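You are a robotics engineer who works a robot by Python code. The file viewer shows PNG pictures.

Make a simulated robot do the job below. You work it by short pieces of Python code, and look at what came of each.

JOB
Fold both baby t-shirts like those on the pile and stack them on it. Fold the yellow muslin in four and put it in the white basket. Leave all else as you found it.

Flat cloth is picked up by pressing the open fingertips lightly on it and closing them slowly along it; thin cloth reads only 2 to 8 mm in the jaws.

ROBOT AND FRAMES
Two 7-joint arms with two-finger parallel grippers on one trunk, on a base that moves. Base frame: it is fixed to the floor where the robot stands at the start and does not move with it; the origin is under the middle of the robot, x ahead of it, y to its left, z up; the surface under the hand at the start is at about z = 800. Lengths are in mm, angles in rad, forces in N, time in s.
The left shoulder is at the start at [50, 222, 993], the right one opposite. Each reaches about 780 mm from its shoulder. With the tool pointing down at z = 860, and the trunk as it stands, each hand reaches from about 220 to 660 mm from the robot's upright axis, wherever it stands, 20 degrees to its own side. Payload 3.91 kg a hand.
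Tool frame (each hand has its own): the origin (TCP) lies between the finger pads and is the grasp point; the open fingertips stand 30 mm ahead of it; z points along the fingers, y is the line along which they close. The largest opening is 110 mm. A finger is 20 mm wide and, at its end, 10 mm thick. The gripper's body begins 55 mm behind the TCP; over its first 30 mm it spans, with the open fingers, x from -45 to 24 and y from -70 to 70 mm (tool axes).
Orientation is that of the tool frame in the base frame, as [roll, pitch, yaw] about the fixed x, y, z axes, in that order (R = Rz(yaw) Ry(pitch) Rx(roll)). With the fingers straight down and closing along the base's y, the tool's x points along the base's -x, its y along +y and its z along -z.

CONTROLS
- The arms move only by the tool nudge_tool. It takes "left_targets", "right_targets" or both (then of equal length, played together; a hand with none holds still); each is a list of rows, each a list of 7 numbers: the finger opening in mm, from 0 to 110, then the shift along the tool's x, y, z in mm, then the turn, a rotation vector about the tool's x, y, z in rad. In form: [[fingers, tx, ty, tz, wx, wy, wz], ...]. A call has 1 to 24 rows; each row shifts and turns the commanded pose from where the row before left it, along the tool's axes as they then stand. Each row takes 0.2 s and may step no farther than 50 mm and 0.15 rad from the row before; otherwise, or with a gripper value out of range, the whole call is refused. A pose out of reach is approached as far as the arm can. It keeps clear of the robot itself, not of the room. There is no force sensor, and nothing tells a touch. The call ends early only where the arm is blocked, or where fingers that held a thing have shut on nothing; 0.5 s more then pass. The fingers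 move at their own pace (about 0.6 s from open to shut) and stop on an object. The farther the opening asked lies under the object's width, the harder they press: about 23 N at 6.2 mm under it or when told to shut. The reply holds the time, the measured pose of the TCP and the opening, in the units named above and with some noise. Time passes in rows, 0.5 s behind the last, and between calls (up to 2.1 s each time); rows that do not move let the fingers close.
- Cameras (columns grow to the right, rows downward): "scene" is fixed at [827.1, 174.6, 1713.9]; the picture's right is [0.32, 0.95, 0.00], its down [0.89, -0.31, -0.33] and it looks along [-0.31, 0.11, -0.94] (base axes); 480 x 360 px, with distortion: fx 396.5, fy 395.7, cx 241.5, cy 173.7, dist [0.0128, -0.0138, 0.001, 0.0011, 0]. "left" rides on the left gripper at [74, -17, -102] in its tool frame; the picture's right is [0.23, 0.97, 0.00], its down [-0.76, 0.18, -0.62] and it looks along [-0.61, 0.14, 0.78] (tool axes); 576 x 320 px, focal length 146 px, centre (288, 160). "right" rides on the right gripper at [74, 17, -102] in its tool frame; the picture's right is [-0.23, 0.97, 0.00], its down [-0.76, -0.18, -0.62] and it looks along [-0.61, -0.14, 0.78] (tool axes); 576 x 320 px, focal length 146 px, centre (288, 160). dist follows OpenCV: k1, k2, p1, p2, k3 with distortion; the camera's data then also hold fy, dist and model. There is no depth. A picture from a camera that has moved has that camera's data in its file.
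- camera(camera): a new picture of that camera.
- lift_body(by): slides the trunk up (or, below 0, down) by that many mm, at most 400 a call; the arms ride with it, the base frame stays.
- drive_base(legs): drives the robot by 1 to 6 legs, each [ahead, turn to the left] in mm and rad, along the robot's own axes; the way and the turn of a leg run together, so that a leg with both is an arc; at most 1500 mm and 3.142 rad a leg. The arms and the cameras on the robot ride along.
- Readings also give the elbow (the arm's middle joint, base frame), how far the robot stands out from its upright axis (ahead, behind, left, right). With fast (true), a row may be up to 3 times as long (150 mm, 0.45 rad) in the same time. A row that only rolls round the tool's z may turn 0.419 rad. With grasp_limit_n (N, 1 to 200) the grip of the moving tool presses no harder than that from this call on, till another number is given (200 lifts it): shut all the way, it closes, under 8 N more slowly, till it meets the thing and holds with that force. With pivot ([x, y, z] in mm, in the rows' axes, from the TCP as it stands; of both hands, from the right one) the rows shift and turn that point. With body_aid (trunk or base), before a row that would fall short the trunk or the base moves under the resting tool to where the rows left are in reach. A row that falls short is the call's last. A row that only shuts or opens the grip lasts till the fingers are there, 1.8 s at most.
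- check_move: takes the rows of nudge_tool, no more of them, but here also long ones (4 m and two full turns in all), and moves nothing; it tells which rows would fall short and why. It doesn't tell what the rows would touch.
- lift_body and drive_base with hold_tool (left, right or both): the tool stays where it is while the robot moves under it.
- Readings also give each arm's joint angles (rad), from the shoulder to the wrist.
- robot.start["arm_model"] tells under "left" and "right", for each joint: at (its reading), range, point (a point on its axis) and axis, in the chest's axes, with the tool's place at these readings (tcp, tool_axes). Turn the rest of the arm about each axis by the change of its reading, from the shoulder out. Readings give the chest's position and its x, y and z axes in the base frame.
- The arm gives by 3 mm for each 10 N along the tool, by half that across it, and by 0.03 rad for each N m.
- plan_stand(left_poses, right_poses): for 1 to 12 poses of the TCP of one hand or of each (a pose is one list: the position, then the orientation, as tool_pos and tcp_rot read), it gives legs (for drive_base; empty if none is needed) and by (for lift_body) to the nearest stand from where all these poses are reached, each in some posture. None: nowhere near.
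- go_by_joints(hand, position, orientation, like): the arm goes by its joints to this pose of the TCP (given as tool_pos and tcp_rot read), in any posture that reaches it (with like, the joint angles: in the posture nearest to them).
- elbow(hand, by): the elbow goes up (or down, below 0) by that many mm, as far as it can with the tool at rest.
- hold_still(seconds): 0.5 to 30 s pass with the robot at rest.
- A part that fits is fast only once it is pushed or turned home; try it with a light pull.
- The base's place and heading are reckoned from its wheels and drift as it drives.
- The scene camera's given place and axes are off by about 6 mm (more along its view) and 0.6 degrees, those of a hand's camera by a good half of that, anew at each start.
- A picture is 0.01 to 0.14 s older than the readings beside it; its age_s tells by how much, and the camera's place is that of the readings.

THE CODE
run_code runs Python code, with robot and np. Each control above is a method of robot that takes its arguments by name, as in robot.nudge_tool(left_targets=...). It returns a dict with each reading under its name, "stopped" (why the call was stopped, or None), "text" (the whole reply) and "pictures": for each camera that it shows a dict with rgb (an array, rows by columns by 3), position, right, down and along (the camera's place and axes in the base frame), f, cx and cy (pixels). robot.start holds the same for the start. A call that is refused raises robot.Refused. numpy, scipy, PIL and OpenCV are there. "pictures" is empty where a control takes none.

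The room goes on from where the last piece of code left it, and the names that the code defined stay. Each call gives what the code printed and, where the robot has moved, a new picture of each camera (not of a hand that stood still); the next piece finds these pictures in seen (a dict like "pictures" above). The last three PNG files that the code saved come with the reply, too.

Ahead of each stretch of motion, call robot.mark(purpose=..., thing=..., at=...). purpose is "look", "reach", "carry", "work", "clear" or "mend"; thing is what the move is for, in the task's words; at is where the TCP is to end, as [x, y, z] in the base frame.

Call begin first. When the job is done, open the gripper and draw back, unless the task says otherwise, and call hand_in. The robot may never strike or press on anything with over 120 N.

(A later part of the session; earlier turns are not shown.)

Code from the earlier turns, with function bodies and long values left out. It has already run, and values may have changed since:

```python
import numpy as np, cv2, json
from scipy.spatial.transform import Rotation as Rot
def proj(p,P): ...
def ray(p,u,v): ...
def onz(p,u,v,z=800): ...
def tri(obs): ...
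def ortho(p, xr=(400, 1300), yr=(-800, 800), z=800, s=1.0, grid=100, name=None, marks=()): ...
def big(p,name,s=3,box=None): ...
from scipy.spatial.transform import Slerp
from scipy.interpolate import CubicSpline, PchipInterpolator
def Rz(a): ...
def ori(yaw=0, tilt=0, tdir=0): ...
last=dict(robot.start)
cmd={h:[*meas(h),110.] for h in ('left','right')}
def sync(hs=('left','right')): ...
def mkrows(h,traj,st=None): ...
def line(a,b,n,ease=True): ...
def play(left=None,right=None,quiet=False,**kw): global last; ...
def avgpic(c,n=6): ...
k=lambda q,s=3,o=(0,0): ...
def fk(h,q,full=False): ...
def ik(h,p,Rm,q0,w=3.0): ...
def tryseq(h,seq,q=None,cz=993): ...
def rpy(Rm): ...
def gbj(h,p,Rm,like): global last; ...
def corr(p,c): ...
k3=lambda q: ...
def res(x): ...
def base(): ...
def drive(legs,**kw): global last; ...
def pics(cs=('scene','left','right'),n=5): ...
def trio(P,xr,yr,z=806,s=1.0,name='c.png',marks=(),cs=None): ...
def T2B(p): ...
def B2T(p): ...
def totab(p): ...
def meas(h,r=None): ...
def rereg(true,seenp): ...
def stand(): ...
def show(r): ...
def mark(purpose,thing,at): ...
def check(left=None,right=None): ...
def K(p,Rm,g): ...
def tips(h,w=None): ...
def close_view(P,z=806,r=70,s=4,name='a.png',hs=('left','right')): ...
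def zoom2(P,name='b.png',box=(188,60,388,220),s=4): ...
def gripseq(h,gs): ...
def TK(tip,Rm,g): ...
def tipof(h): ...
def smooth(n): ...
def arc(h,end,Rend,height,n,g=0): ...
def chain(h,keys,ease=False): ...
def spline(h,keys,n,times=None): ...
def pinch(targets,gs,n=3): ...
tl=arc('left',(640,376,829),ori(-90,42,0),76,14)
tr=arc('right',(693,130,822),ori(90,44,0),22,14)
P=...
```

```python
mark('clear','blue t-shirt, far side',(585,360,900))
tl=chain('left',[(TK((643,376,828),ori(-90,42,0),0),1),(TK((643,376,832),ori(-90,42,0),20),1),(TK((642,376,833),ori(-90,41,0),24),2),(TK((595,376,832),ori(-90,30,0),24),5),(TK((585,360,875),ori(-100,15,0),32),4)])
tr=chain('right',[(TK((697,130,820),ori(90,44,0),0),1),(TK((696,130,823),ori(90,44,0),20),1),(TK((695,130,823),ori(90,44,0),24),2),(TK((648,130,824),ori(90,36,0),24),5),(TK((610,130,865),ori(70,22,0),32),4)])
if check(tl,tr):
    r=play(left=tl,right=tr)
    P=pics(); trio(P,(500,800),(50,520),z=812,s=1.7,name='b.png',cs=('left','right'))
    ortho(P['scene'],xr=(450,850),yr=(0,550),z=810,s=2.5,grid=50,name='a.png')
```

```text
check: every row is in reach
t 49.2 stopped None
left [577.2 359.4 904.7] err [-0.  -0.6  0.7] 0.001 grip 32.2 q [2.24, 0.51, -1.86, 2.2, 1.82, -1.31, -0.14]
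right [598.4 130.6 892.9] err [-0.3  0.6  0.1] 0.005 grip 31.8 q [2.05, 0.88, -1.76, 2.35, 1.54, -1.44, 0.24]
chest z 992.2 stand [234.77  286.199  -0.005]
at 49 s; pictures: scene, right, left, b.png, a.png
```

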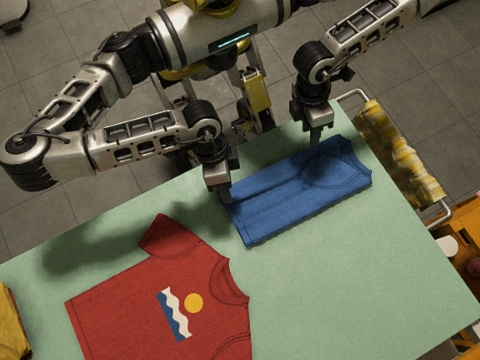

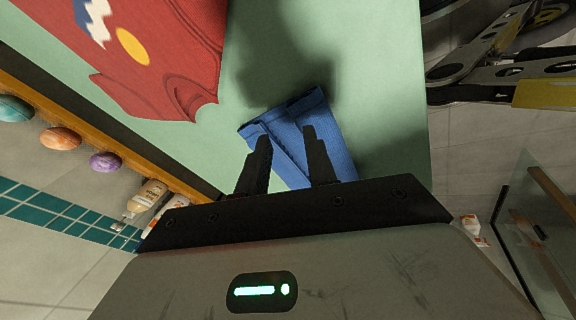

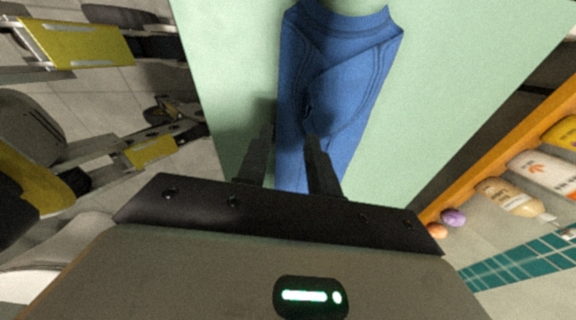

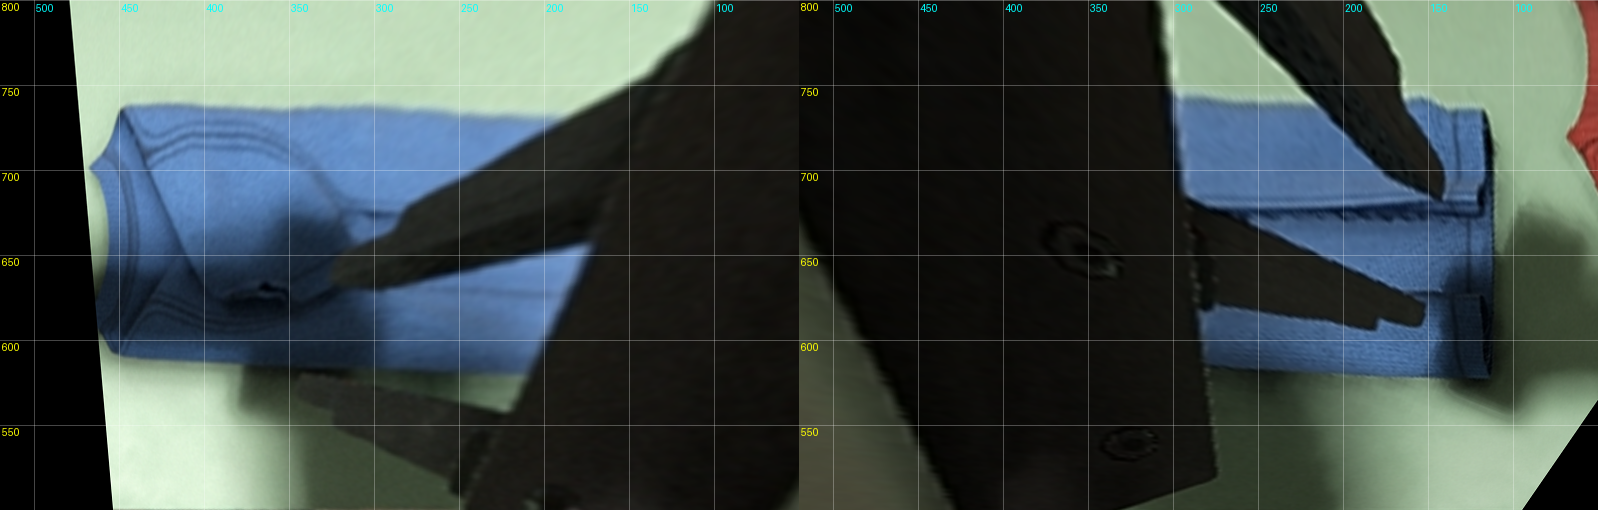

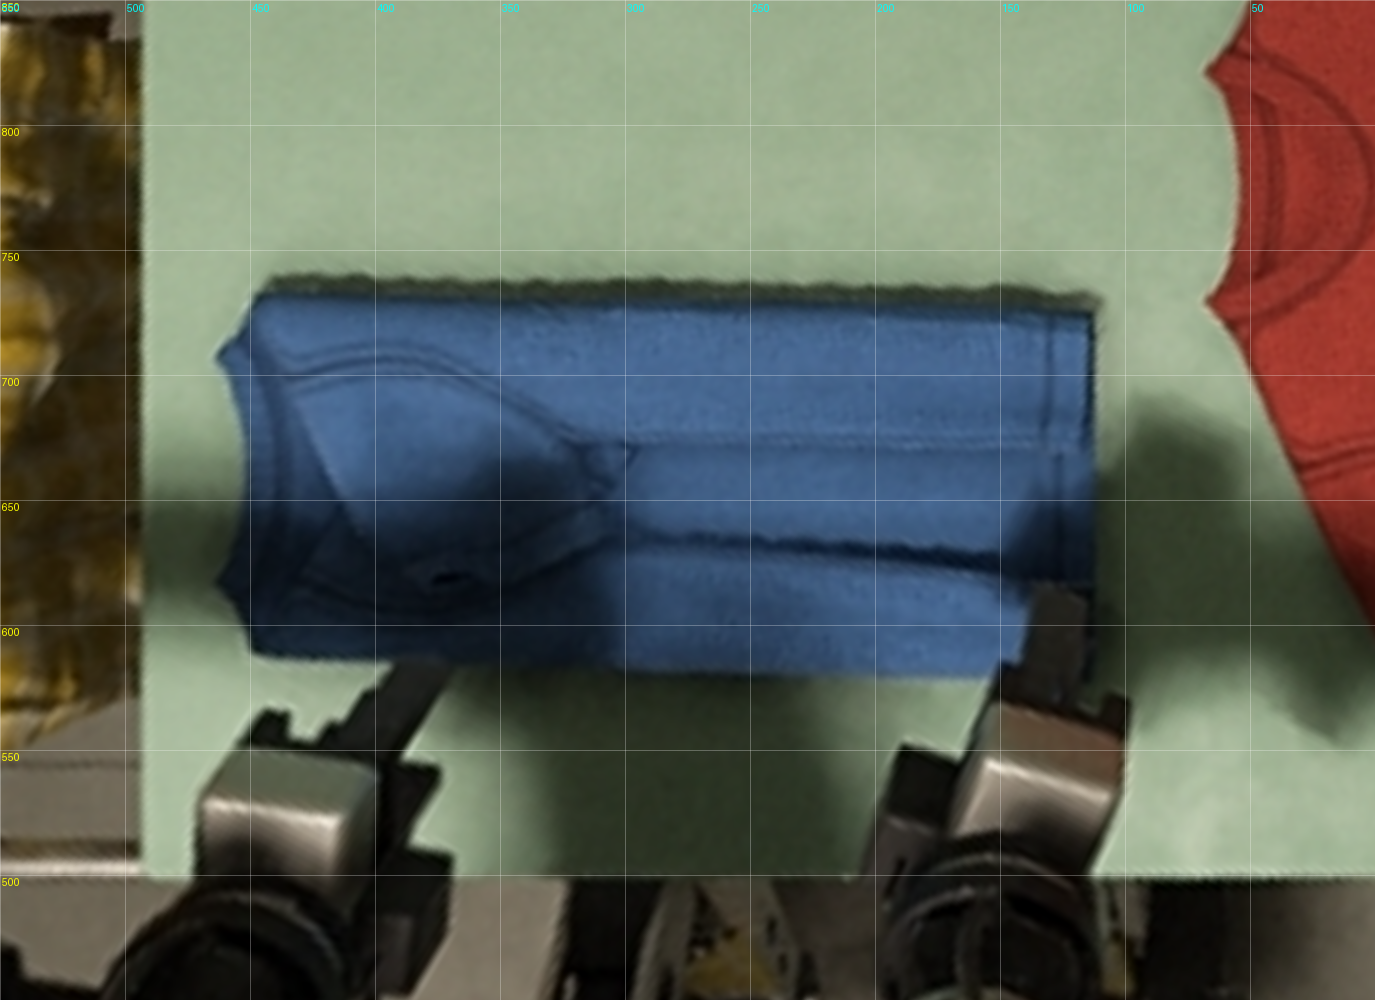

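```python
def torobot(k,st):
    A=Rz(-st[2]); return A@(k[0]-[st[0],st[1],0]),A@k[1]
def segd(a,b,c,d):
    s=np.linspace(0,1,12)[:,None]; A=a+(b-a)*s; B=c+(d-c)*s
    return np.linalg.norm(A[:,None]-B[None],axis=2).min()
def sim(left,right,st=None,q=None,cz=None,verbose=True):
    st=stand() if st is None else st; cz=cz or last['chest position'][2]
    q=dict(q or {h:np.array(last[h+'_joint angles']) for h in ('left','right')})
    for i in range(len(left or right)):
        G={}; s=''
        for h,t in (('left',left),('right',right)):
            if not t: continue
            p,Rm=torobot(t[i],st); q[h],e,er=ik(h,p-[0,0,cz],Rm,q[h])
            Pp,Q,pts=fk(h,q[h],True); G[h]=[(pts[1],pts[3]),(pts[3],pts[5]),(pts[5],Pp-70*Q[:,2])]
            s+=f" {h[0]} e{e:.1f}/{er:.3f} q{np.round(q[h],2).tolist()}"
        if len(G)==2: s+=' d %d'%min(segd(*a,*b) for a in G['left'] for b in G['right'])
        if verbose: print(i,s)
    return q
for tl_,tr_ in ((0,15),(10,22),(15,25)):
    kl=[TK((690,200,870),ori(-140,tl_,0),32),TK((712,133,830),ori(-180,tl_,0),32),TK((712,133,805),ori(-180,tl_,0),32),TK((712,260,930),ori(-180,15,-70),0)]
    kr=[TK((595,133,860),ori(40,tr_,0),32),TK((593,133,830),ori(0,tr_,0),32),TK((593,133,805),ori(0,tr_,0),32),TK((593,260,930),ori(0,25,-40),0)]
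    print(tl_,tr_); sim(kl,kr); check(kl,kr)
```

```text
0 15
0  l e0.1/0.000 q[1.91, -0.09, -1.73, 1.12, 1.96, -1.55, -1.26] r e0.0/0.000 q[2.05, 0.85, -1.76, 2.3, 1.66, -1.46, 0.73] d 138
1  l e4.4/0.009 q[1.71, -0.37, -1.59, 0.69, 1.71, -1.62, -2.07] r e0.0/0.000 q[1.99, 0.85, -1.81, 2.34, 1.57, -1.41, 1.47] d 142
2  l e3.3/0.007 q[1.65, -0.37, -1.58, 0.7, 1.64, -1.6, -2.07] r e0.0/0.000 q[1.94, 0.84, -1.85, 2.35, 1.48, -1.37, 1.5] d 142
3  l e0.1/0.000 q[1.77, 0.25, -1.35, 1.39, 1.73, -1.61, -1.95] r e0.0/0.000 q[2.19, 0.17, -1.66, 1.89, 1.85, -1.72, 1.65] d 142
check: left hand would fall short: row 2 (row 2: joint 2 at its end (1 is at the shoulder); short by 4.0 mm and 0.035 rad; another posture of the arm reaches the last pose; with body_aid the robot looks for a place from which the rows are in reach)
10 22
0  l e0.1/0.000 q[1.98, -0.05, -1.78, 1.32, 1.86, -1.42, -1.12] r e0.1/0.000 q[2.05, 0.87, -1.75, 2.4, 1.53, -1.45, 0.83] d 134
1  l e0.1/0.000 q[1.82, -0.32, -1.76, 0.92, 1.75, -1.45, -1.92] r e0.1/0.000 q[1.96, 0.87, -1.78, 2.43, 1.41, -1.43, 1.57] d 137
2  l e0.1/0.000 q[1.75, -0.31, -1.74, 0.94, 1.68, -1.43, -1.9] r e0.1/0.000 q[1.9, 0.86, -1.83, 2.44, 1.31, -1.41, 1.6] d 137
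3  l e0.0/0.000 q[1.88, 0.26, -1.51, 1.39, 1.86, -1.5, -1.97] r e0.0/0.000 q[2.17, 0.17, -1.63, 1.89, 1.84, -1.75, 1.65] d 142
check: every row is in reach
15 25
0  l e0.1/0.000 q[2.02, -0.04, -1.81, 1.41, 1.8, -1.37, -1.04] r e0.1/0.000 q[2.04, 0.87, -1.75, 2.44, 1.47, -1.45, 0.87] d 130
1  l e0.1/0.000 q[1.85, -0.29, -1.79, 1.04, 1.7, -1.39, -1.82] r e0.1/0.000 q[1.93, 0.87, -1.77, 2.47, 1.34, -1.45, 1.61] d 132
2  l e0.0/0.000 q[1.78, -0.29, -1.77, 1.05, 1.62, -1.38, -1.8] r e0.1/0.000 q[1.87, 0.87, -1.82, 2.48, 1.24, -1.43, 1.65] d 132
3  l e0.0/0.000 q[1.89, 0.26, -1.52, 1.39, 1.86, -1.49, -1.97] r e0.0/0.000 q[2.15, 0.17, -1.62, 1.89, 1.83, -1.76, 1.66] d 142
check: every row is in reach
at 49 s; pictures: scene
```

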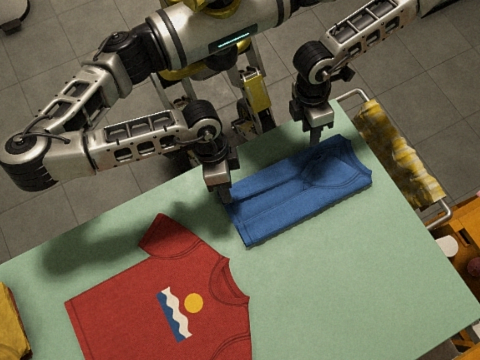

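```python
RL=ori(-180,9,0); RR=ori(0,17,0)
tl=spline('left',[TK((690,215,872),ori(-148,10,0),38),TK((712,140,845),RL,40),TK((712,137,822),RL,40)],14,[0,.55,.87,1])
tr=spline('right',[TK((597,134,858),ori(25,19,0),38),TK((593,137,842),RR,40),TK((593,137,822),RR,40)],14,[0,.55,.87,1])
mark('reach','blue t-shirt, hem corners',(650,137,835))
if check(tl,tr):
    r=play(left=tl,right=tr)
    P=pics(('left','right')); close_view(P,z=812); zoom2(P)
```

```text
check: every row is in reach
Traceback (most recent call last):
  File "code25", line 7, in <module>
    r=play(left=tl,right=tr)
  File "code4", line 41, in play
    r=robot.nudge_tool(**a,**kw); last=r
Refused: row 8 steps farther than a row can; nothing moved
at 49 s; pictures: scene
```

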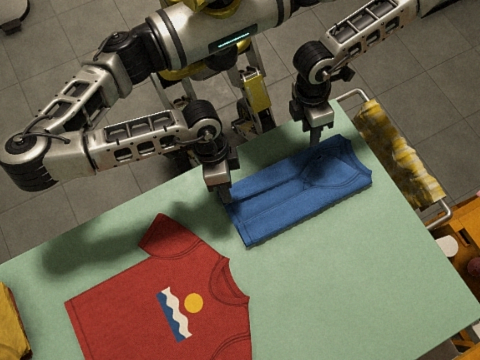

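```python
def okrows(h,t,ms=48,mr=.145):
    a=np.array(mkrows(h,t)); return np.linalg.norm(a[:,1:4],axis=1).max()<=ms and np.linalg.norm(a[:,4:],axis=1).max()<=mr
def plan(keys,times=None,n=6,ms=48):
    while True:
        tj={h:spline(h,k,n,times) for h,k in keys.items()}
        if all(okrows(h,t,ms) for h,t in tj.items()): return tj
        n+=1
tj=plan({'left':[TK((690,215,872),ori(-148,10,0),38),TK((712,140,845),RL,40),TK((712,137,822),RL,40)],'right':[TK((597,134,858),ori(25,19,0),38),TK((593,137,842),RR,40),TK((593,137,822),RR,40)]},[0,.55,.87,1],14)
if check(**tj):
    r=play(**tj)
    P=pics(('left','right')); close_view(P,z=812); zoom2(P)
```

```text
check: every row is in reach
t 52.8 stopped None
left [707.2 137.  851. ] err [-0.1 -0.  -0.6] 0.003 grip 38.1 q [1.81, -0.32, -1.78, 0.91, 1.78, -1.44, -1.93]
right [584.6 137.3 850.2] err [ 0.4  0.3 -0.5] 0.004 grip 38.1 q [1.96, 0.85, -1.81, 2.37, 1.49, -1.41, 1.51]
chest z 992.5 stand [234.77  286.199  -0.005]
at 53 s; pictures: scene, right, left, a.png, b.png
```

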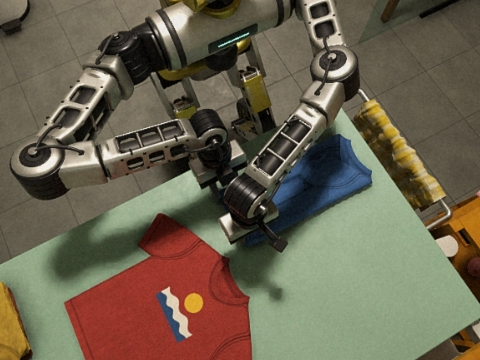

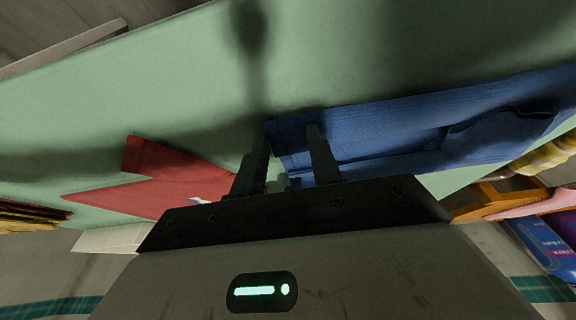

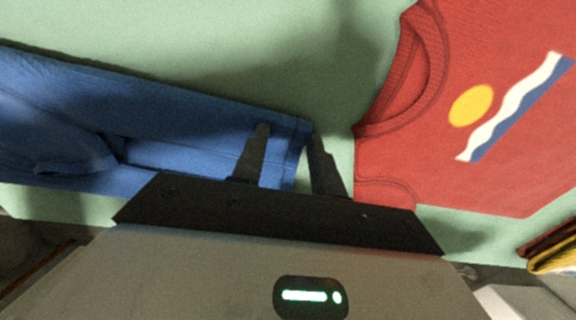

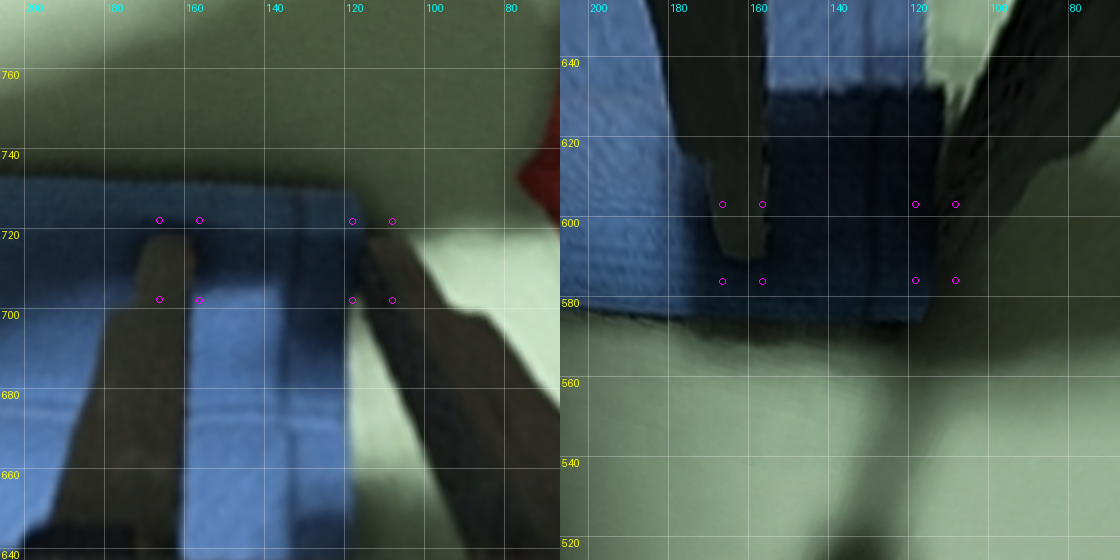

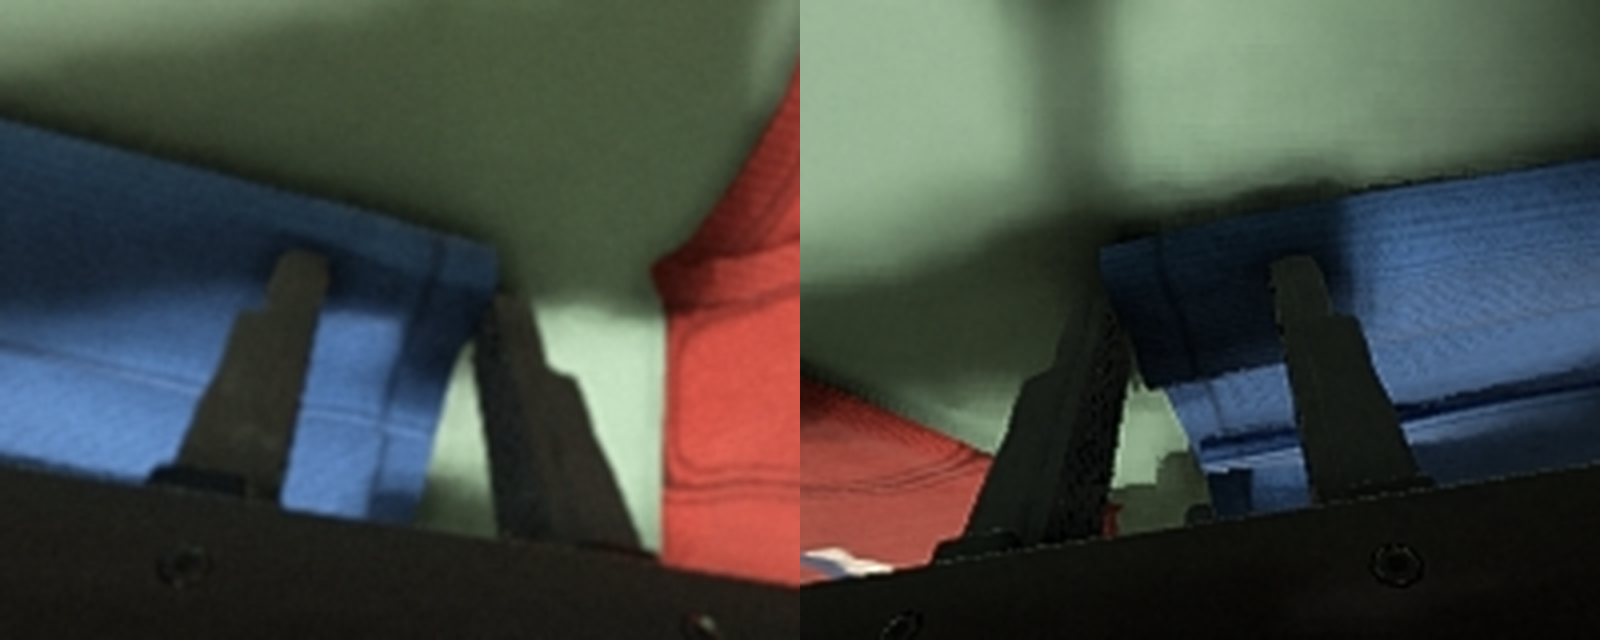

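```python
r=pinch({'left':TK((714,141,802),RL,38),'right':TK((591,140,802.5),RR,38)},[38,30,22,15,8,0],4)
P=pics(); zoom2(P)
ortho(P['scene'],xr=(450,850),yr=(0,550),z=810,s=2.5,grid=50,name='a.png')
```

```text
t 60.6 stopped None
left [709.4 141.  835.2] err [ 0.1 -0.   3.6] 0.008 grip 8.4 q [1.78, -0.3, -1.8, 0.94, 1.75, -1.4, -1.92]
right [582.1 140.5 834.2] err [-0.2  0.5  3. ] 0.006 grip 7.0 q [1.91, 0.84, -1.83, 2.38, 1.42, -1.39, 1.54]
chest z 992.5 stand [234.77  286.199  -0.005]
at 61 s; pictures: scene, right, left, b.png, a.png
```

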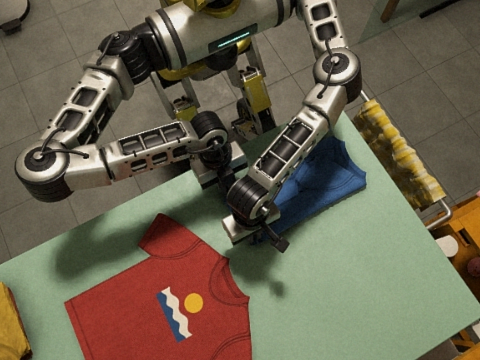

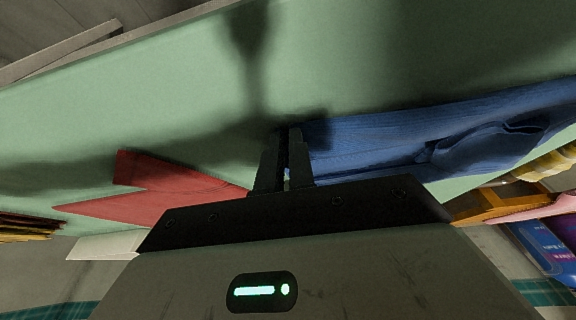

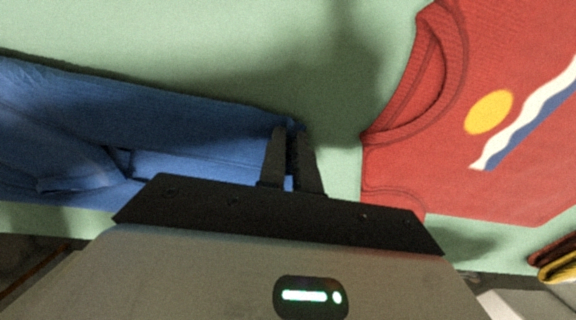

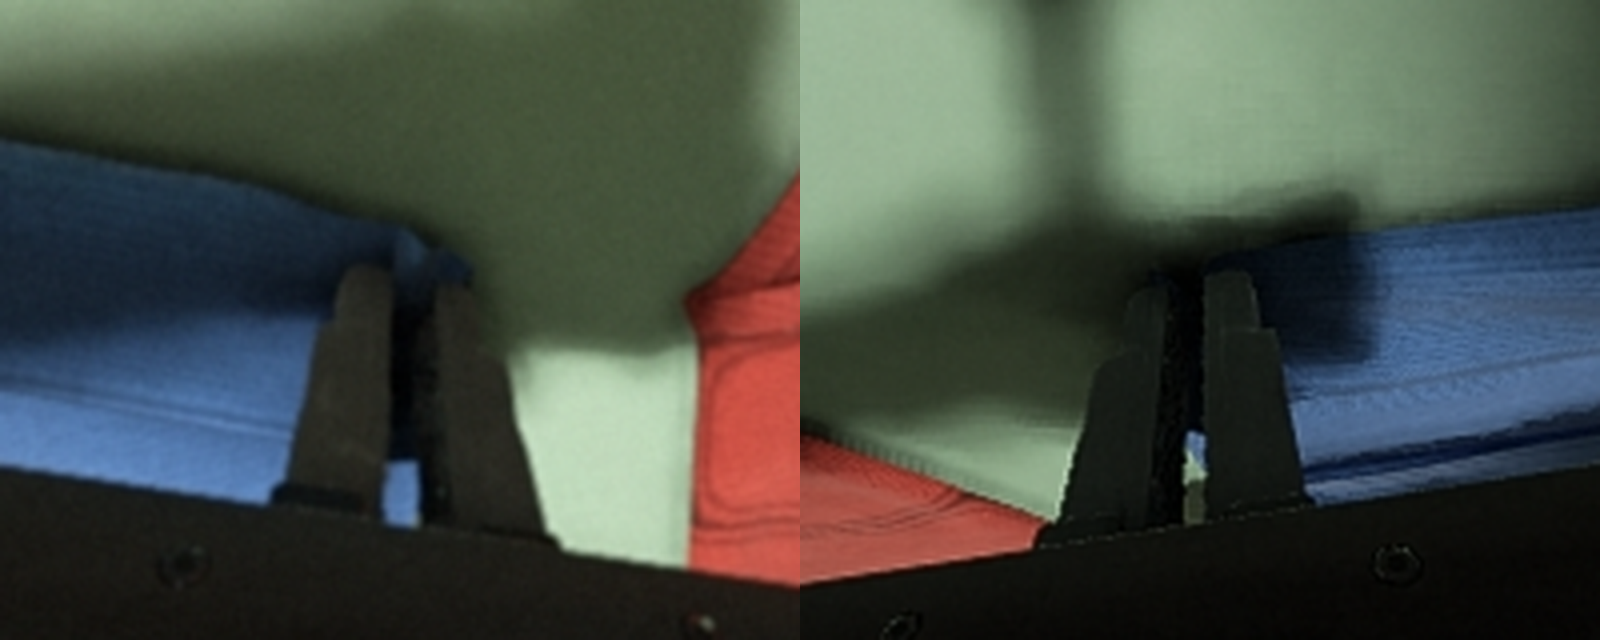

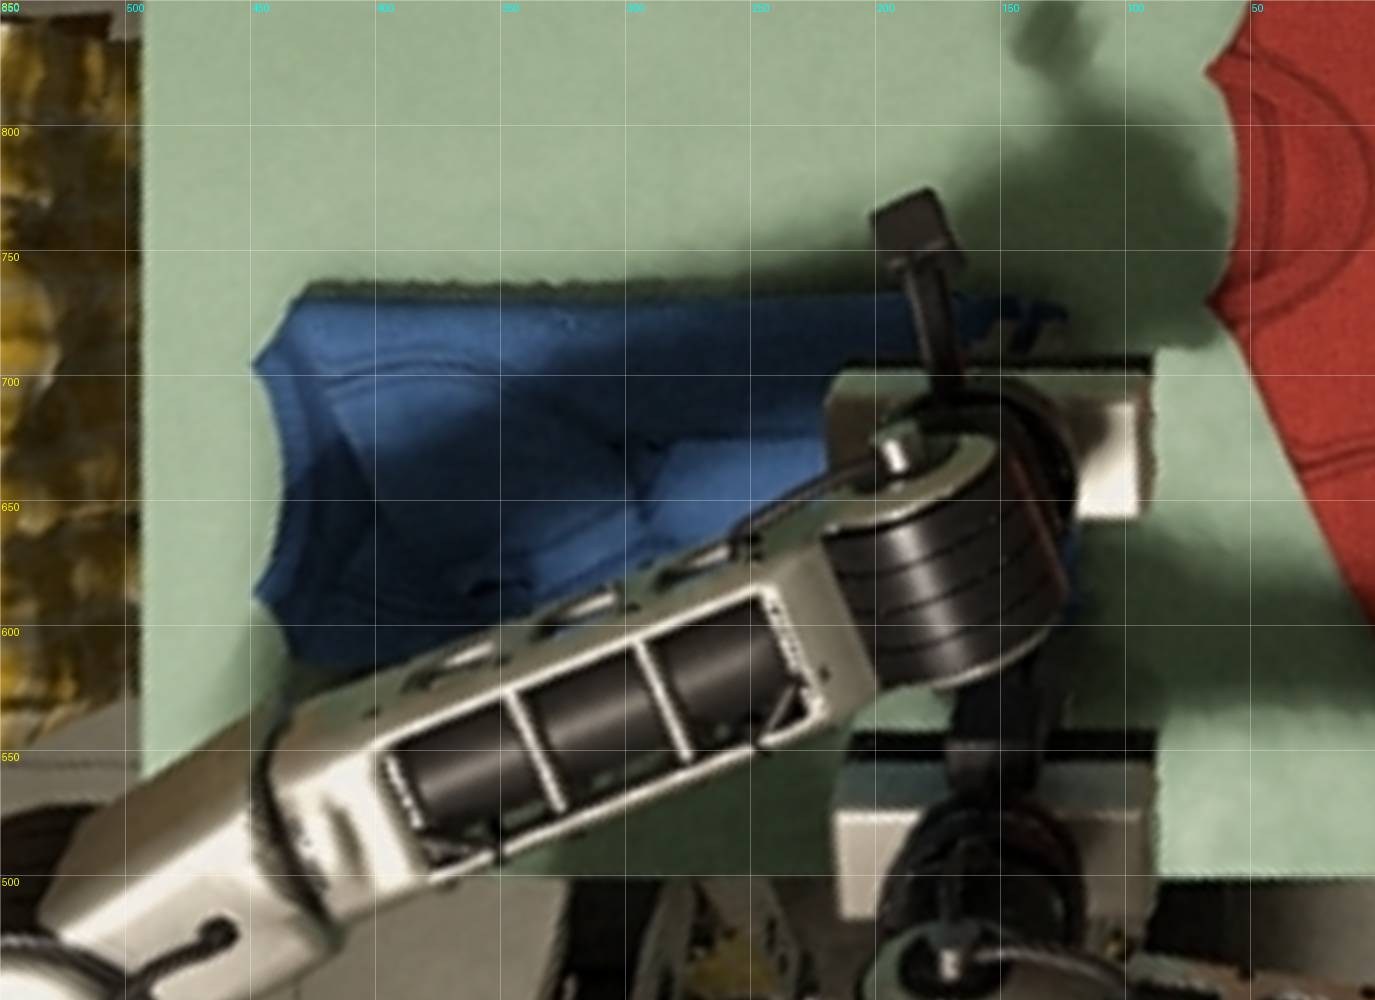

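```python
def Ru(a): return Rot.from_euler('x',np.radians(a)).as_matrix()   # +a: fingers point toward +v
def half(R_,u0,u1,t,a_end=-45):
    # t 0..1 along the fold
    w=(1-np.cos(np.pi*t))/2
    return TK((u0+(u1-u0)*t,141+(410-141)*w,805+(834-805)*w+104*np.sin(np.pi*t)),Ru(a_end*t**1.3)@R_,0)
st=stand()
for dh in (15,20,25):
    s2=st+[0,0,np.radians(dh)]
    print(dh)
    kl=[half(RL,714,718,t) for t in (.5,.75,1)]+[TK((718,460,836),Ru(-36)@RL,24)]
    kr=[half(RR,591,597,t) for t in (.5,.75,1)]+[TK((597,460,836),Ru(-36)@RR,24)]
    sim(kl,kr,s2)
```

```text
15
0  l e0.0/0.000 q[1.87, 0.0, -1.52, 1.21, 1.88, -1.37, -2.14] r e0.0/0.000 q[2.24, 0.35, -1.75, 2.02, 1.95, -1.76, 1.76] d 120
1  l e0.0/0.000 q[1.71, 0.38, -1.46, 1.44, 1.93, -1.25, -2.3] r e0.0/0.000 q[2.23, -0.14, -1.91, 1.54, 2.05, -1.8, 1.63] d 106
2  l e0.0/0.000 q[1.44, 0.57, -1.39, 1.48, 2.01, -1.08, -2.56] r e12.0/0.032 q[1.93, -0.37, -1.97, 1.25, 1.87, -1.98, 1.58] d 98
3  l e0.0/0.000 q[1.52, 0.61, -1.43, 1.46, 1.96, -1.2, -2.57] r e20.4/0.048 q[1.84, -0.37, -1.81, 1.16, 1.71, -1.98, 1.6] d 101
20
0  l e0.0/0.000 q[1.87, -0.13, -1.51, 1.09, 1.89, -1.38, -2.22] r e0.0/0.000 q[2.27, 0.44, -1.78, 2.09, 1.98, -1.76, 1.82] d 113
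1  l e0.0/0.000 q[1.7, 0.25, -1.44, 1.32, 1.94, -1.27, -2.36] r e0.0/0.000 q[2.24, -0.05, -1.94, 1.62, 2.07, -1.79, 1.69] d 99
2  l e0.0/0.000 q[1.44, 0.42, -1.38, 1.37, 2.01, -1.12, -2.6] r e0.1/0.000 q[2.01, -0.37, -2.1, 1.26, 2.02, -1.91, 1.59] d 78
3  l e0.0/0.000 q[1.52, 0.47, -1.42, 1.35, 1.96, -1.23, -2.62] r e1.9/0.005 q[1.87, -0.37, -1.89, 1.11, 1.8, -1.98, 1.61] d 72
25
0  l e0.1/0.000 q[1.87, -0.26, -1.5, 0.95, 1.92, -1.39, -2.31] r e0.0/0.000 q[2.31, 0.53, -1.82, 2.16, 2.01, -1.77, 1.87] d 104
1  l e0.0/0.000 q[1.71, 0.11, -1.44, 1.2, 1.96, -1.29, -2.44] r e0.0/0.000 q[2.26, 0.04, -1.97, 1.7, 2.09, -1.79, 1.75] d 91
2  l e0.0/0.000 q[1.45, 0.28, -1.38, 1.24, 2.02, -1.16, -2.66] r e0.1/0.000 q[2.06, -0.29, -2.16, 1.36, 2.09, -1.86, 1.64] d 69
3  l e0.0/0.000 q[1.52, 0.32, -1.42, 1.22, 1.97, -1.26, -2.68] r e0.1/0.000 q[2.03, -0.33, -2.09, 1.21, 2.05, -1.82, 1.63] d 62
at 61 s; pictures: none, as the robot has not moved
```

```python
def hk(R_,u,v,z,a,g=0): return TK((u,v,z),Ru(a)@R_,g)
kl=[hk(RL,714,120,822,-6),hk(RL,714,52,850,-26),hk(RL,715,95,895,-30),hk(RL,716,180,922,-34)]
kr=[hk(RR,591,119,822,-6),hk(RR,591,51,850,-26),hk(RR,592,94,895,-30),hk(RR,594,180,922,-34)]
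el=[hk(RL,717,270,890,-40),hk(RL,718,308,835,-44),hk(RL,718,355,836,-30,24)]
er=[hk(RR,596,270,890,-40),hk(RR,597,308,835,-44),hk(RR,597,355,836,-30,24)]
sim(kl+el,kr+er); check(kl+el,kr+er)
```

```text
0  l e0.0/0.000 q[1.77, -0.28, -1.72, 0.95, 1.73, -1.37, -1.91] r e0.0/0.000 q[1.97, 0.82, -1.83, 2.37, 1.49, -1.49, 1.51] d 135
1  l e0.0/0.000 q[1.72, -0.26, -1.6, 0.97, 1.72, -1.12, -1.87] r e0.0/0.000 q[2.11, 0.78, -1.94, 2.36, 1.52, -1.74, 1.41] d 135
2  l e0.0/0.000 q[1.77, -0.05, -1.54, 1.19, 1.75, -1.12, -1.83] r e0.0/0.000 q[2.25, 0.55, -1.92, 2.24, 1.73, -1.76, 1.44] d 135
3  l e0.0/0.000 q[1.77, 0.26, -1.48, 1.48, 1.78, -1.12, -1.85] r e0.0/0.000 q[2.33, 0.19, -1.89, 1.98, 1.91, -1.77, 1.47] d 134
4  l e0.0/0.000 q[1.64, 0.6, -1.45, 1.71, 1.8, -1.02, -1.99] r e0.0/0.000 q[2.26, -0.21, -1.94, 1.65, 1.97, -1.78, 1.48] d 133
5  l e0.0/0.000 q[1.49, 0.75, -1.46, 1.78, 1.81, -0.9, -2.14] r e0.2/0.000 q[2.0, -0.37, -1.94, 1.46, 1.81, -1.91, 1.53] d 126
6  l e0.0/0.000 q[1.61, 0.76, -1.52, 1.77, 1.76, -1.11, -2.11] r e0.1/0.000 q[1.99, -0.35, -1.83, 1.43, 1.78, -1.78, 1.58] d 124
check: every row is in reach
at 61 s; pictures: scene
```

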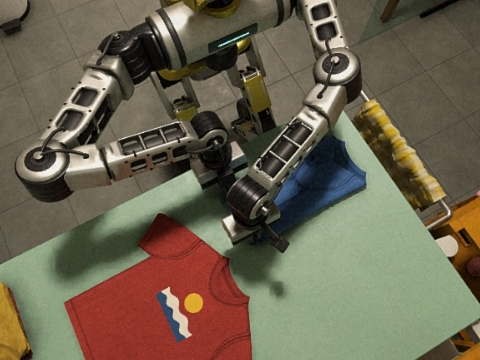

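```python
mark('work','blue t-shirt: fold it in half',(650,330,857))
tj=plan({'left':kl,'right':kr},[0,.17,.48,.73,1],16)
r=play(**tj)
P=pics(); zoom2(P,box=(88,0,488,240),s=2)
ortho(P['scene'],xr=(450,850),yr=(0,550),z=808,s=2.5,grid=50,name='a.png')
```

```text
t 64.3 stopped None
left [711.4 196.9 946.4] err [ 0.1  0.3 -0.2] 0.005 grip 7.0 q [1.81, 0.25, -1.53, 1.47, 1.83, -1.08, -1.87]
right [585.3 196.3 945.5] err [ 0.   0.3 -0.3] 0.004 grip 6.3 q [2.35, 0.19, -1.92, 1.99, 1.92, -1.74, 1.46]
chest z 992.9 stand [234.77  286.199  -0.005]
at 65 s; pictures: scene, right, left, b.png, a.png
```

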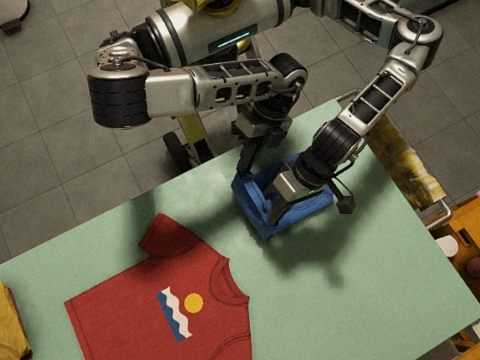

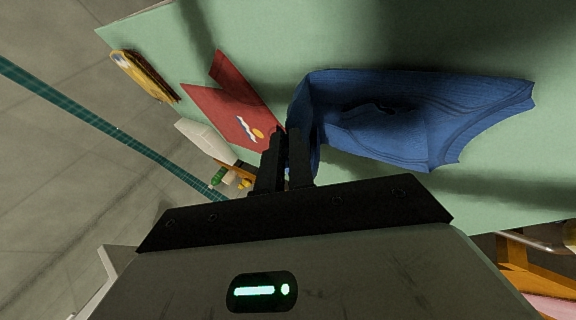

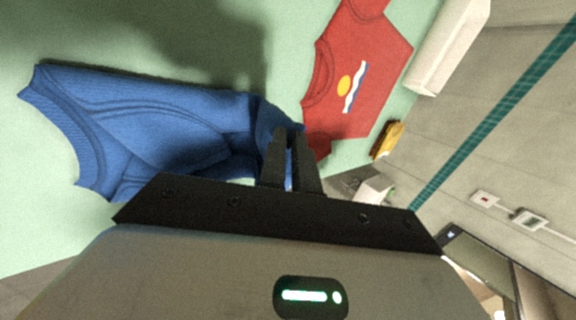

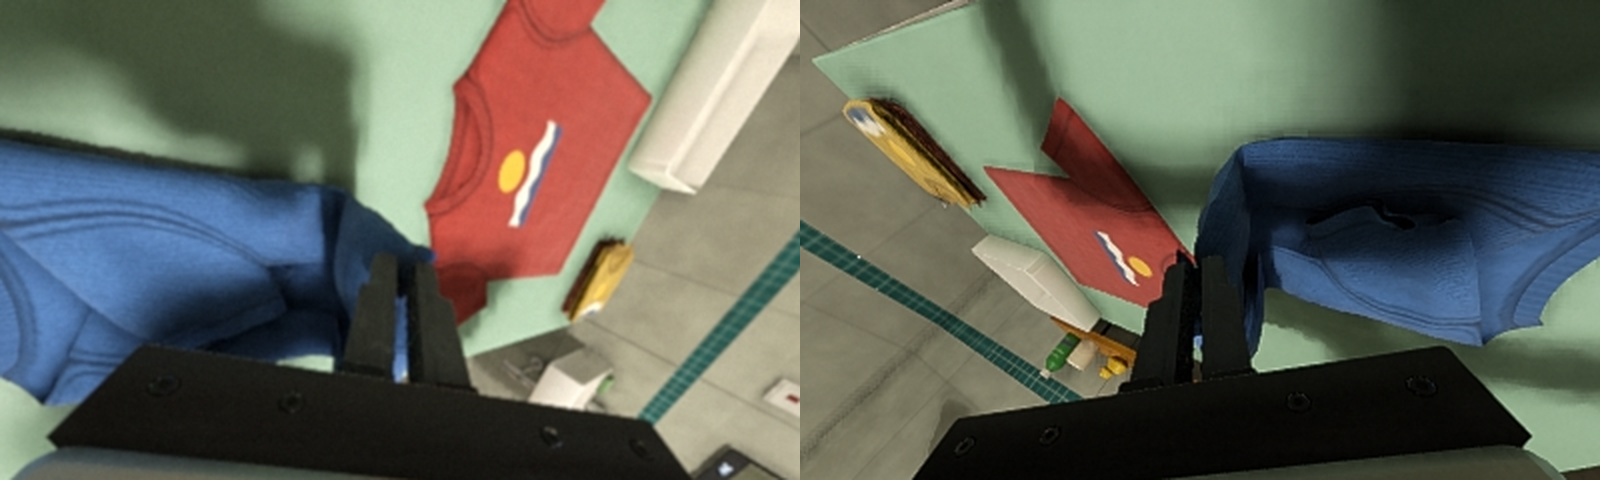

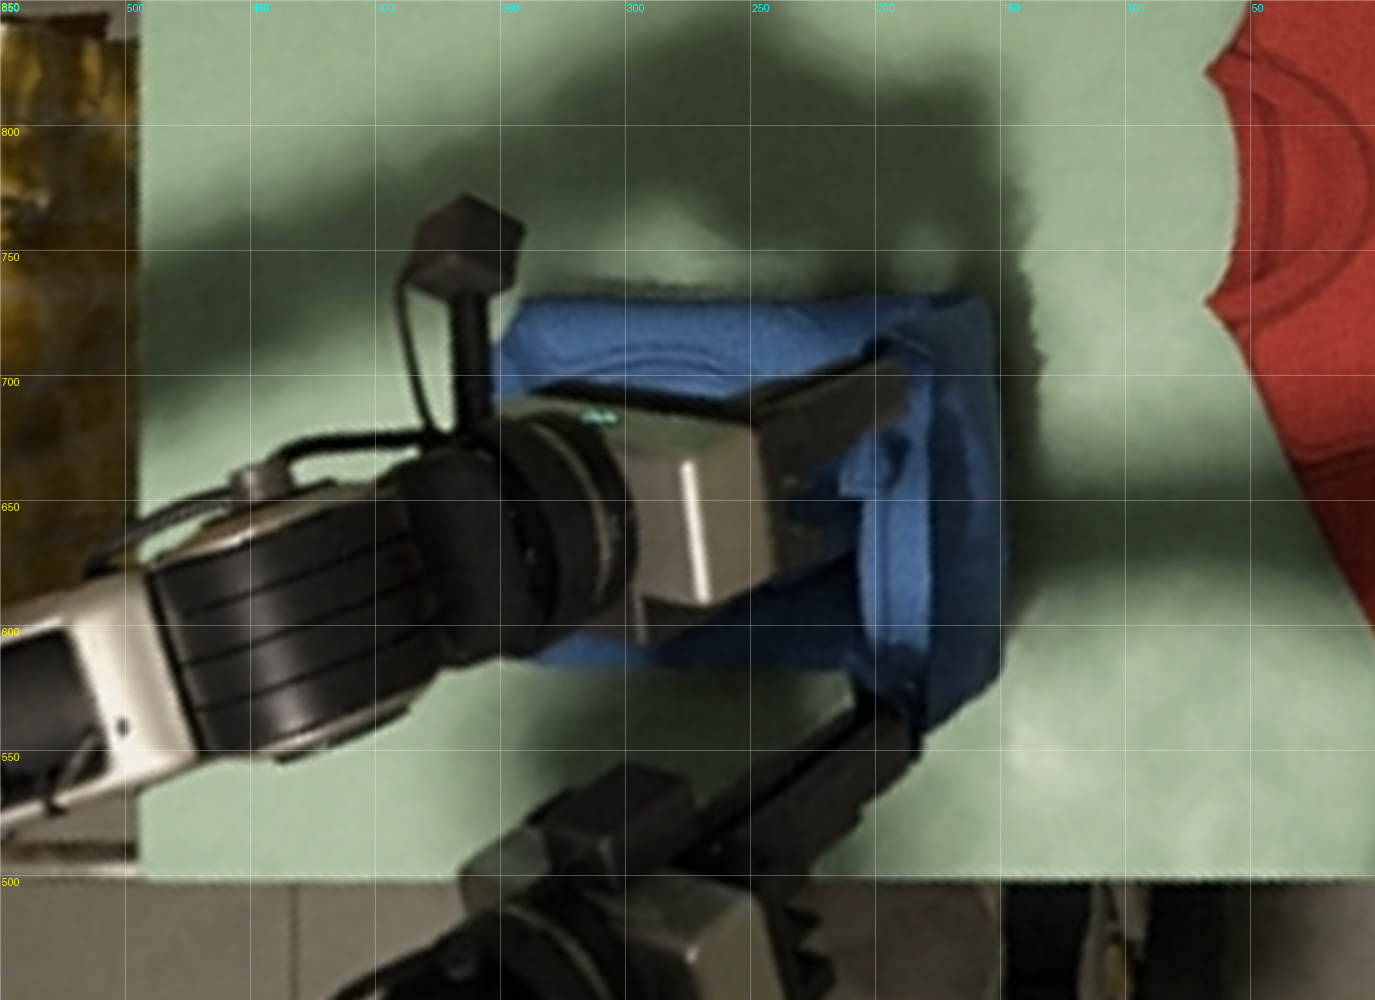

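```python
tj=plan({'left':[hk(RL,717,272,892,-39),hk(RL,718,315,836,-42)],'right':[hk(RR,596,272,892,-39),hk(RR,597,315,836,-40)]},[0,.55,1],9)
if check(**tj):
    r=play(**tj)
    P=pics(); zoom2(P,box=(88,0,488,240),s=2)
    ortho(P['scene'],xr=(450,850),yr=(0,550),z=815,s=2.5,grid=50,name='a.png')
    trio(P,(520,800),(120,420),z=812,s=2.5,name='c.png',cs=('left','right'))
```

```text
check: every row is in reach
t 66.8 stopped None
left [713.7 334.8 857.8] err [ 0.4 -0.  -0.2] 0.003 grip 7.0 q [1.57, 0.74, -1.56, 1.77, 1.84, -0.88, -2.15]
right [588.5 333.4 857.7] err [ 0.3 -0.1 -0.3] 0.007 grip 6.3 q [2.1, -0.37, -1.98, 1.49, 1.9, -1.77, 1.53]
chest z 992.8 stand [234.77  286.199  -0.005]
at 68 s; pictures: scene, right, left, b.png, a.png, c.png
```

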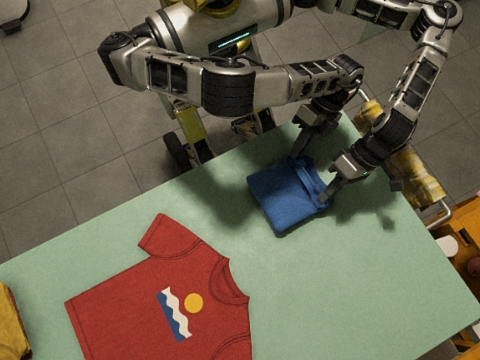

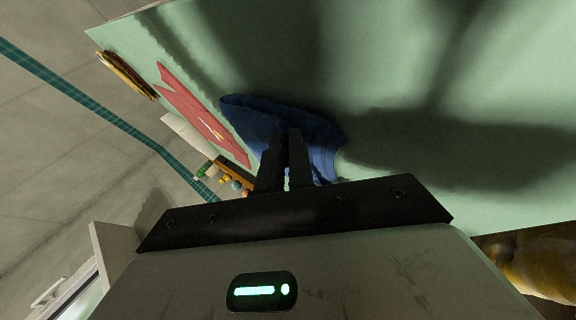

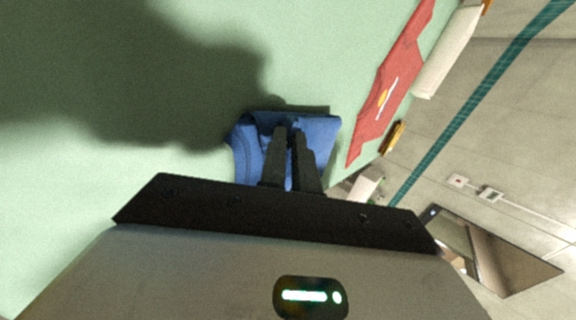

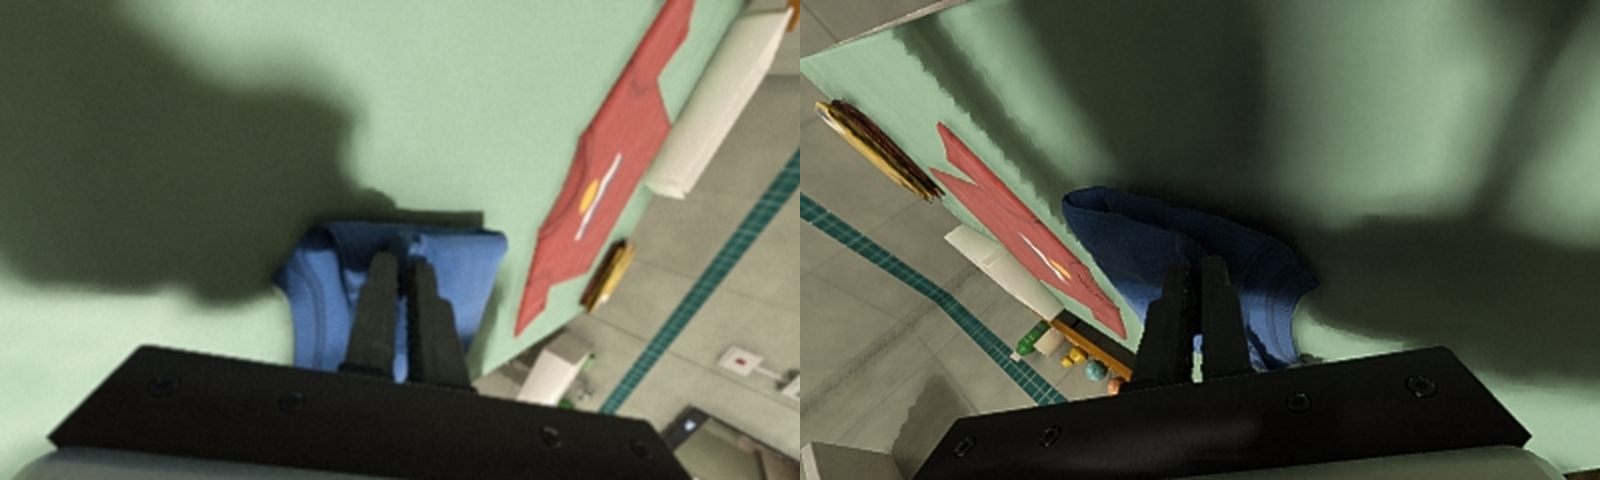

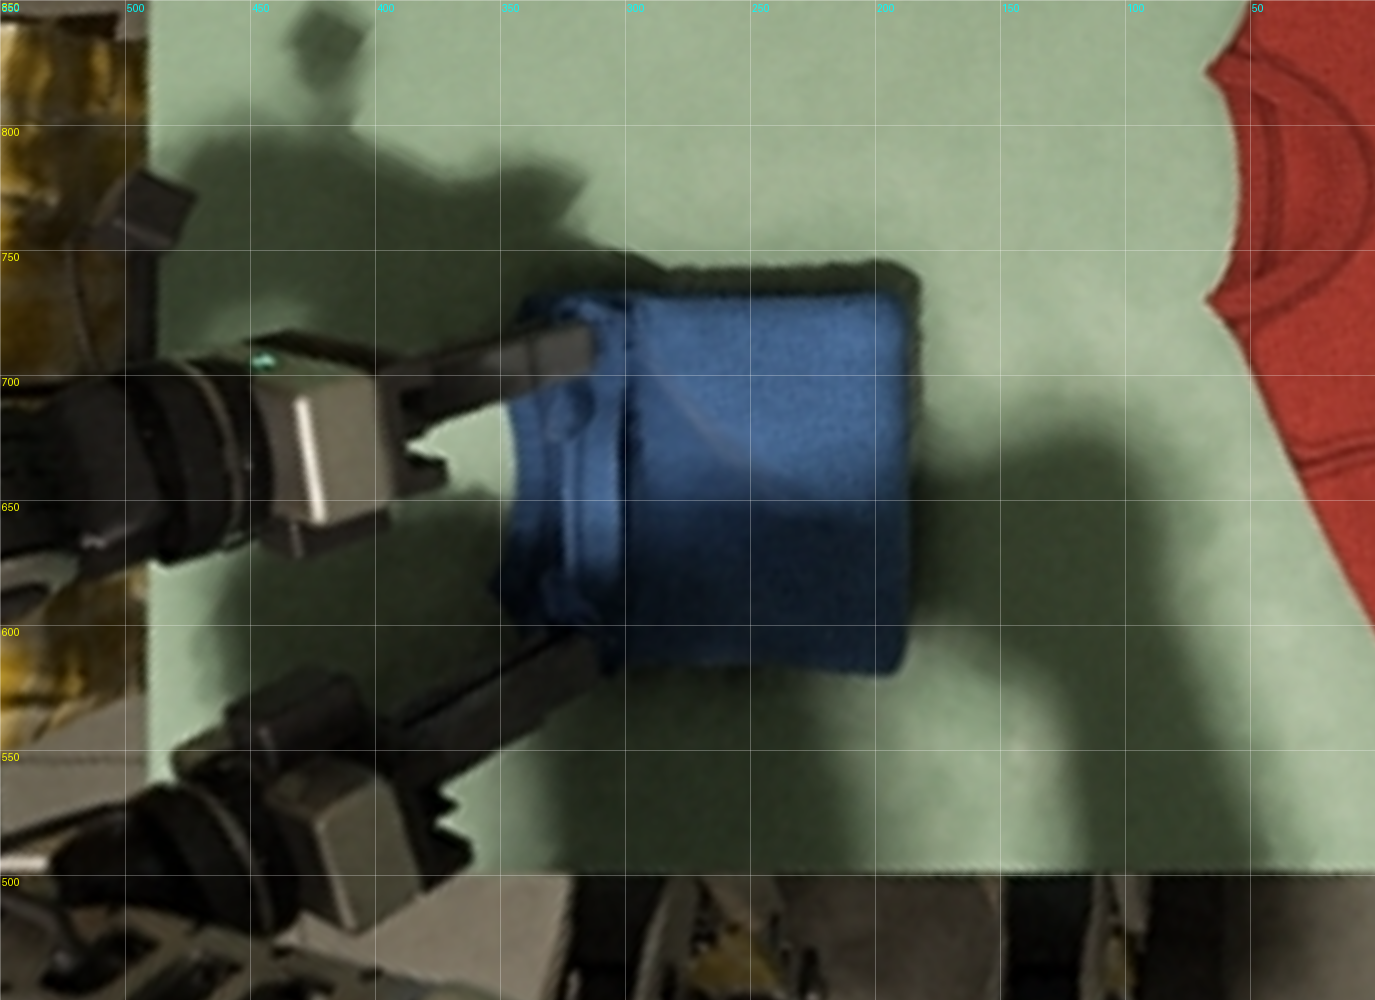

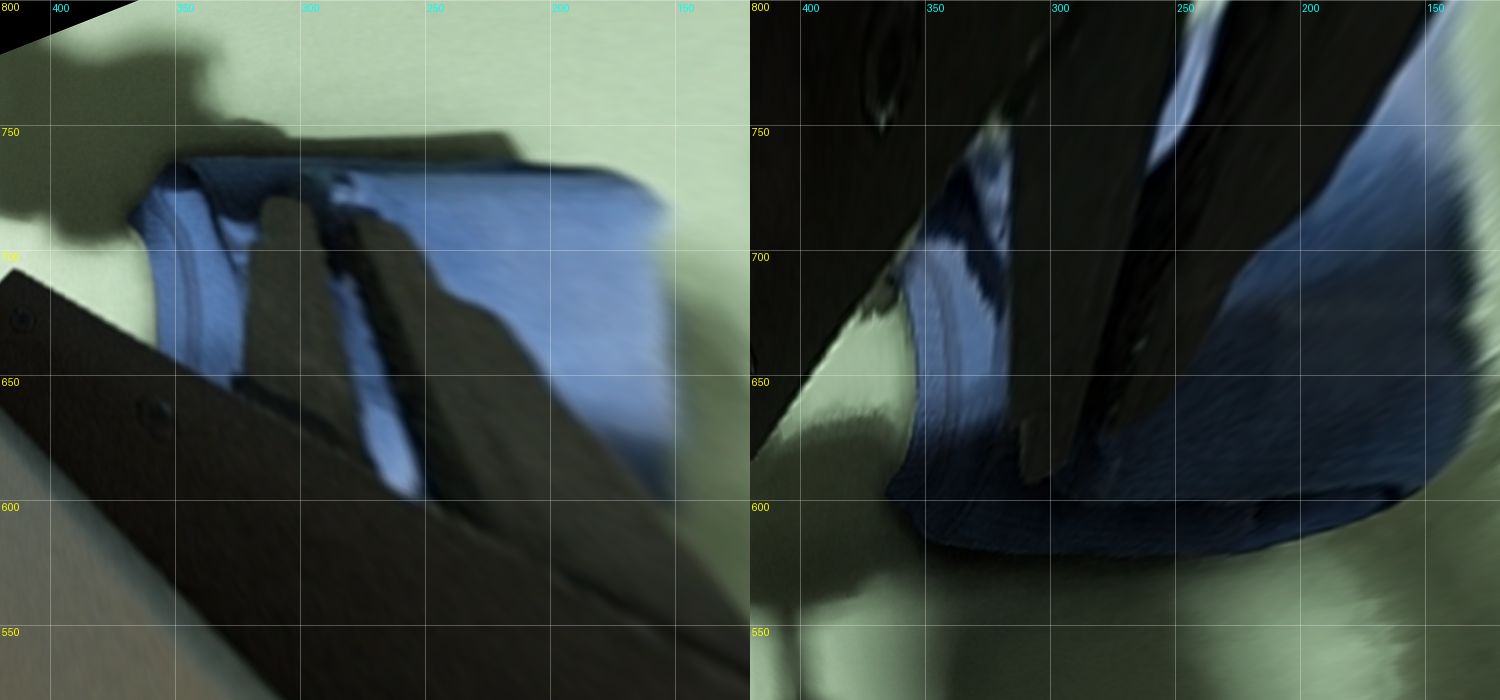

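```python
mark('clear','blue t-shirt, hem',(650,290,910))
tl=chain('left',[(hk(RL,718,316,835,-42,22),1),(hk(RL,718,317,836,-41,26),2),(hk(RL,718,368,830,-24,26),6),(hk(RL,718,368,862,-12,34),3),(hk(RL,718,290,885,0,46),4)])
tr=chain('right',[(hk(RR,597,316,835,-39,22),1),(hk(RR,597,317,836,-38,26),2),(hk(RR,597,368,830,-22,26),6),(hk(RR,597,368,862,-12,34),3),(hk(RR,597,290,885,0,46),4)])
if check(tl,tr):
    r=play(left=tl,right=tr)
    P=pics(); zoom2(P,box=(88,0,488,240),s=2)
    ortho(P['scene'],xr=(450,850),yr=(0,550),z=815,s=2.5,grid=50,name='a.png')
    trio(P,(520,800),(120,420),z=820,s=2.5,name='c.png',cs=('left','right'))
```

```text
check: every row is in reach
t 72.1 stopped None
left [714.  289.6 914.4] err [ 0.7 -0.4 -0.2] 0.003 grip 45.8 q [1.92, 0.21, -1.69, 1.43, 1.77, -1.52, -1.94]
right [588.4 290.3 913.6] err [ 0.1  0.3 -0.1] 0.004 grip 45.8 q [2.15, 0.26, -1.74, 2.0, 1.78, -1.37, 1.69]
chest z 993.4 stand [234.77  286.199  -0.005]
at 72 s; pictures: scene, right, left, b.png, a.png, c.png
```

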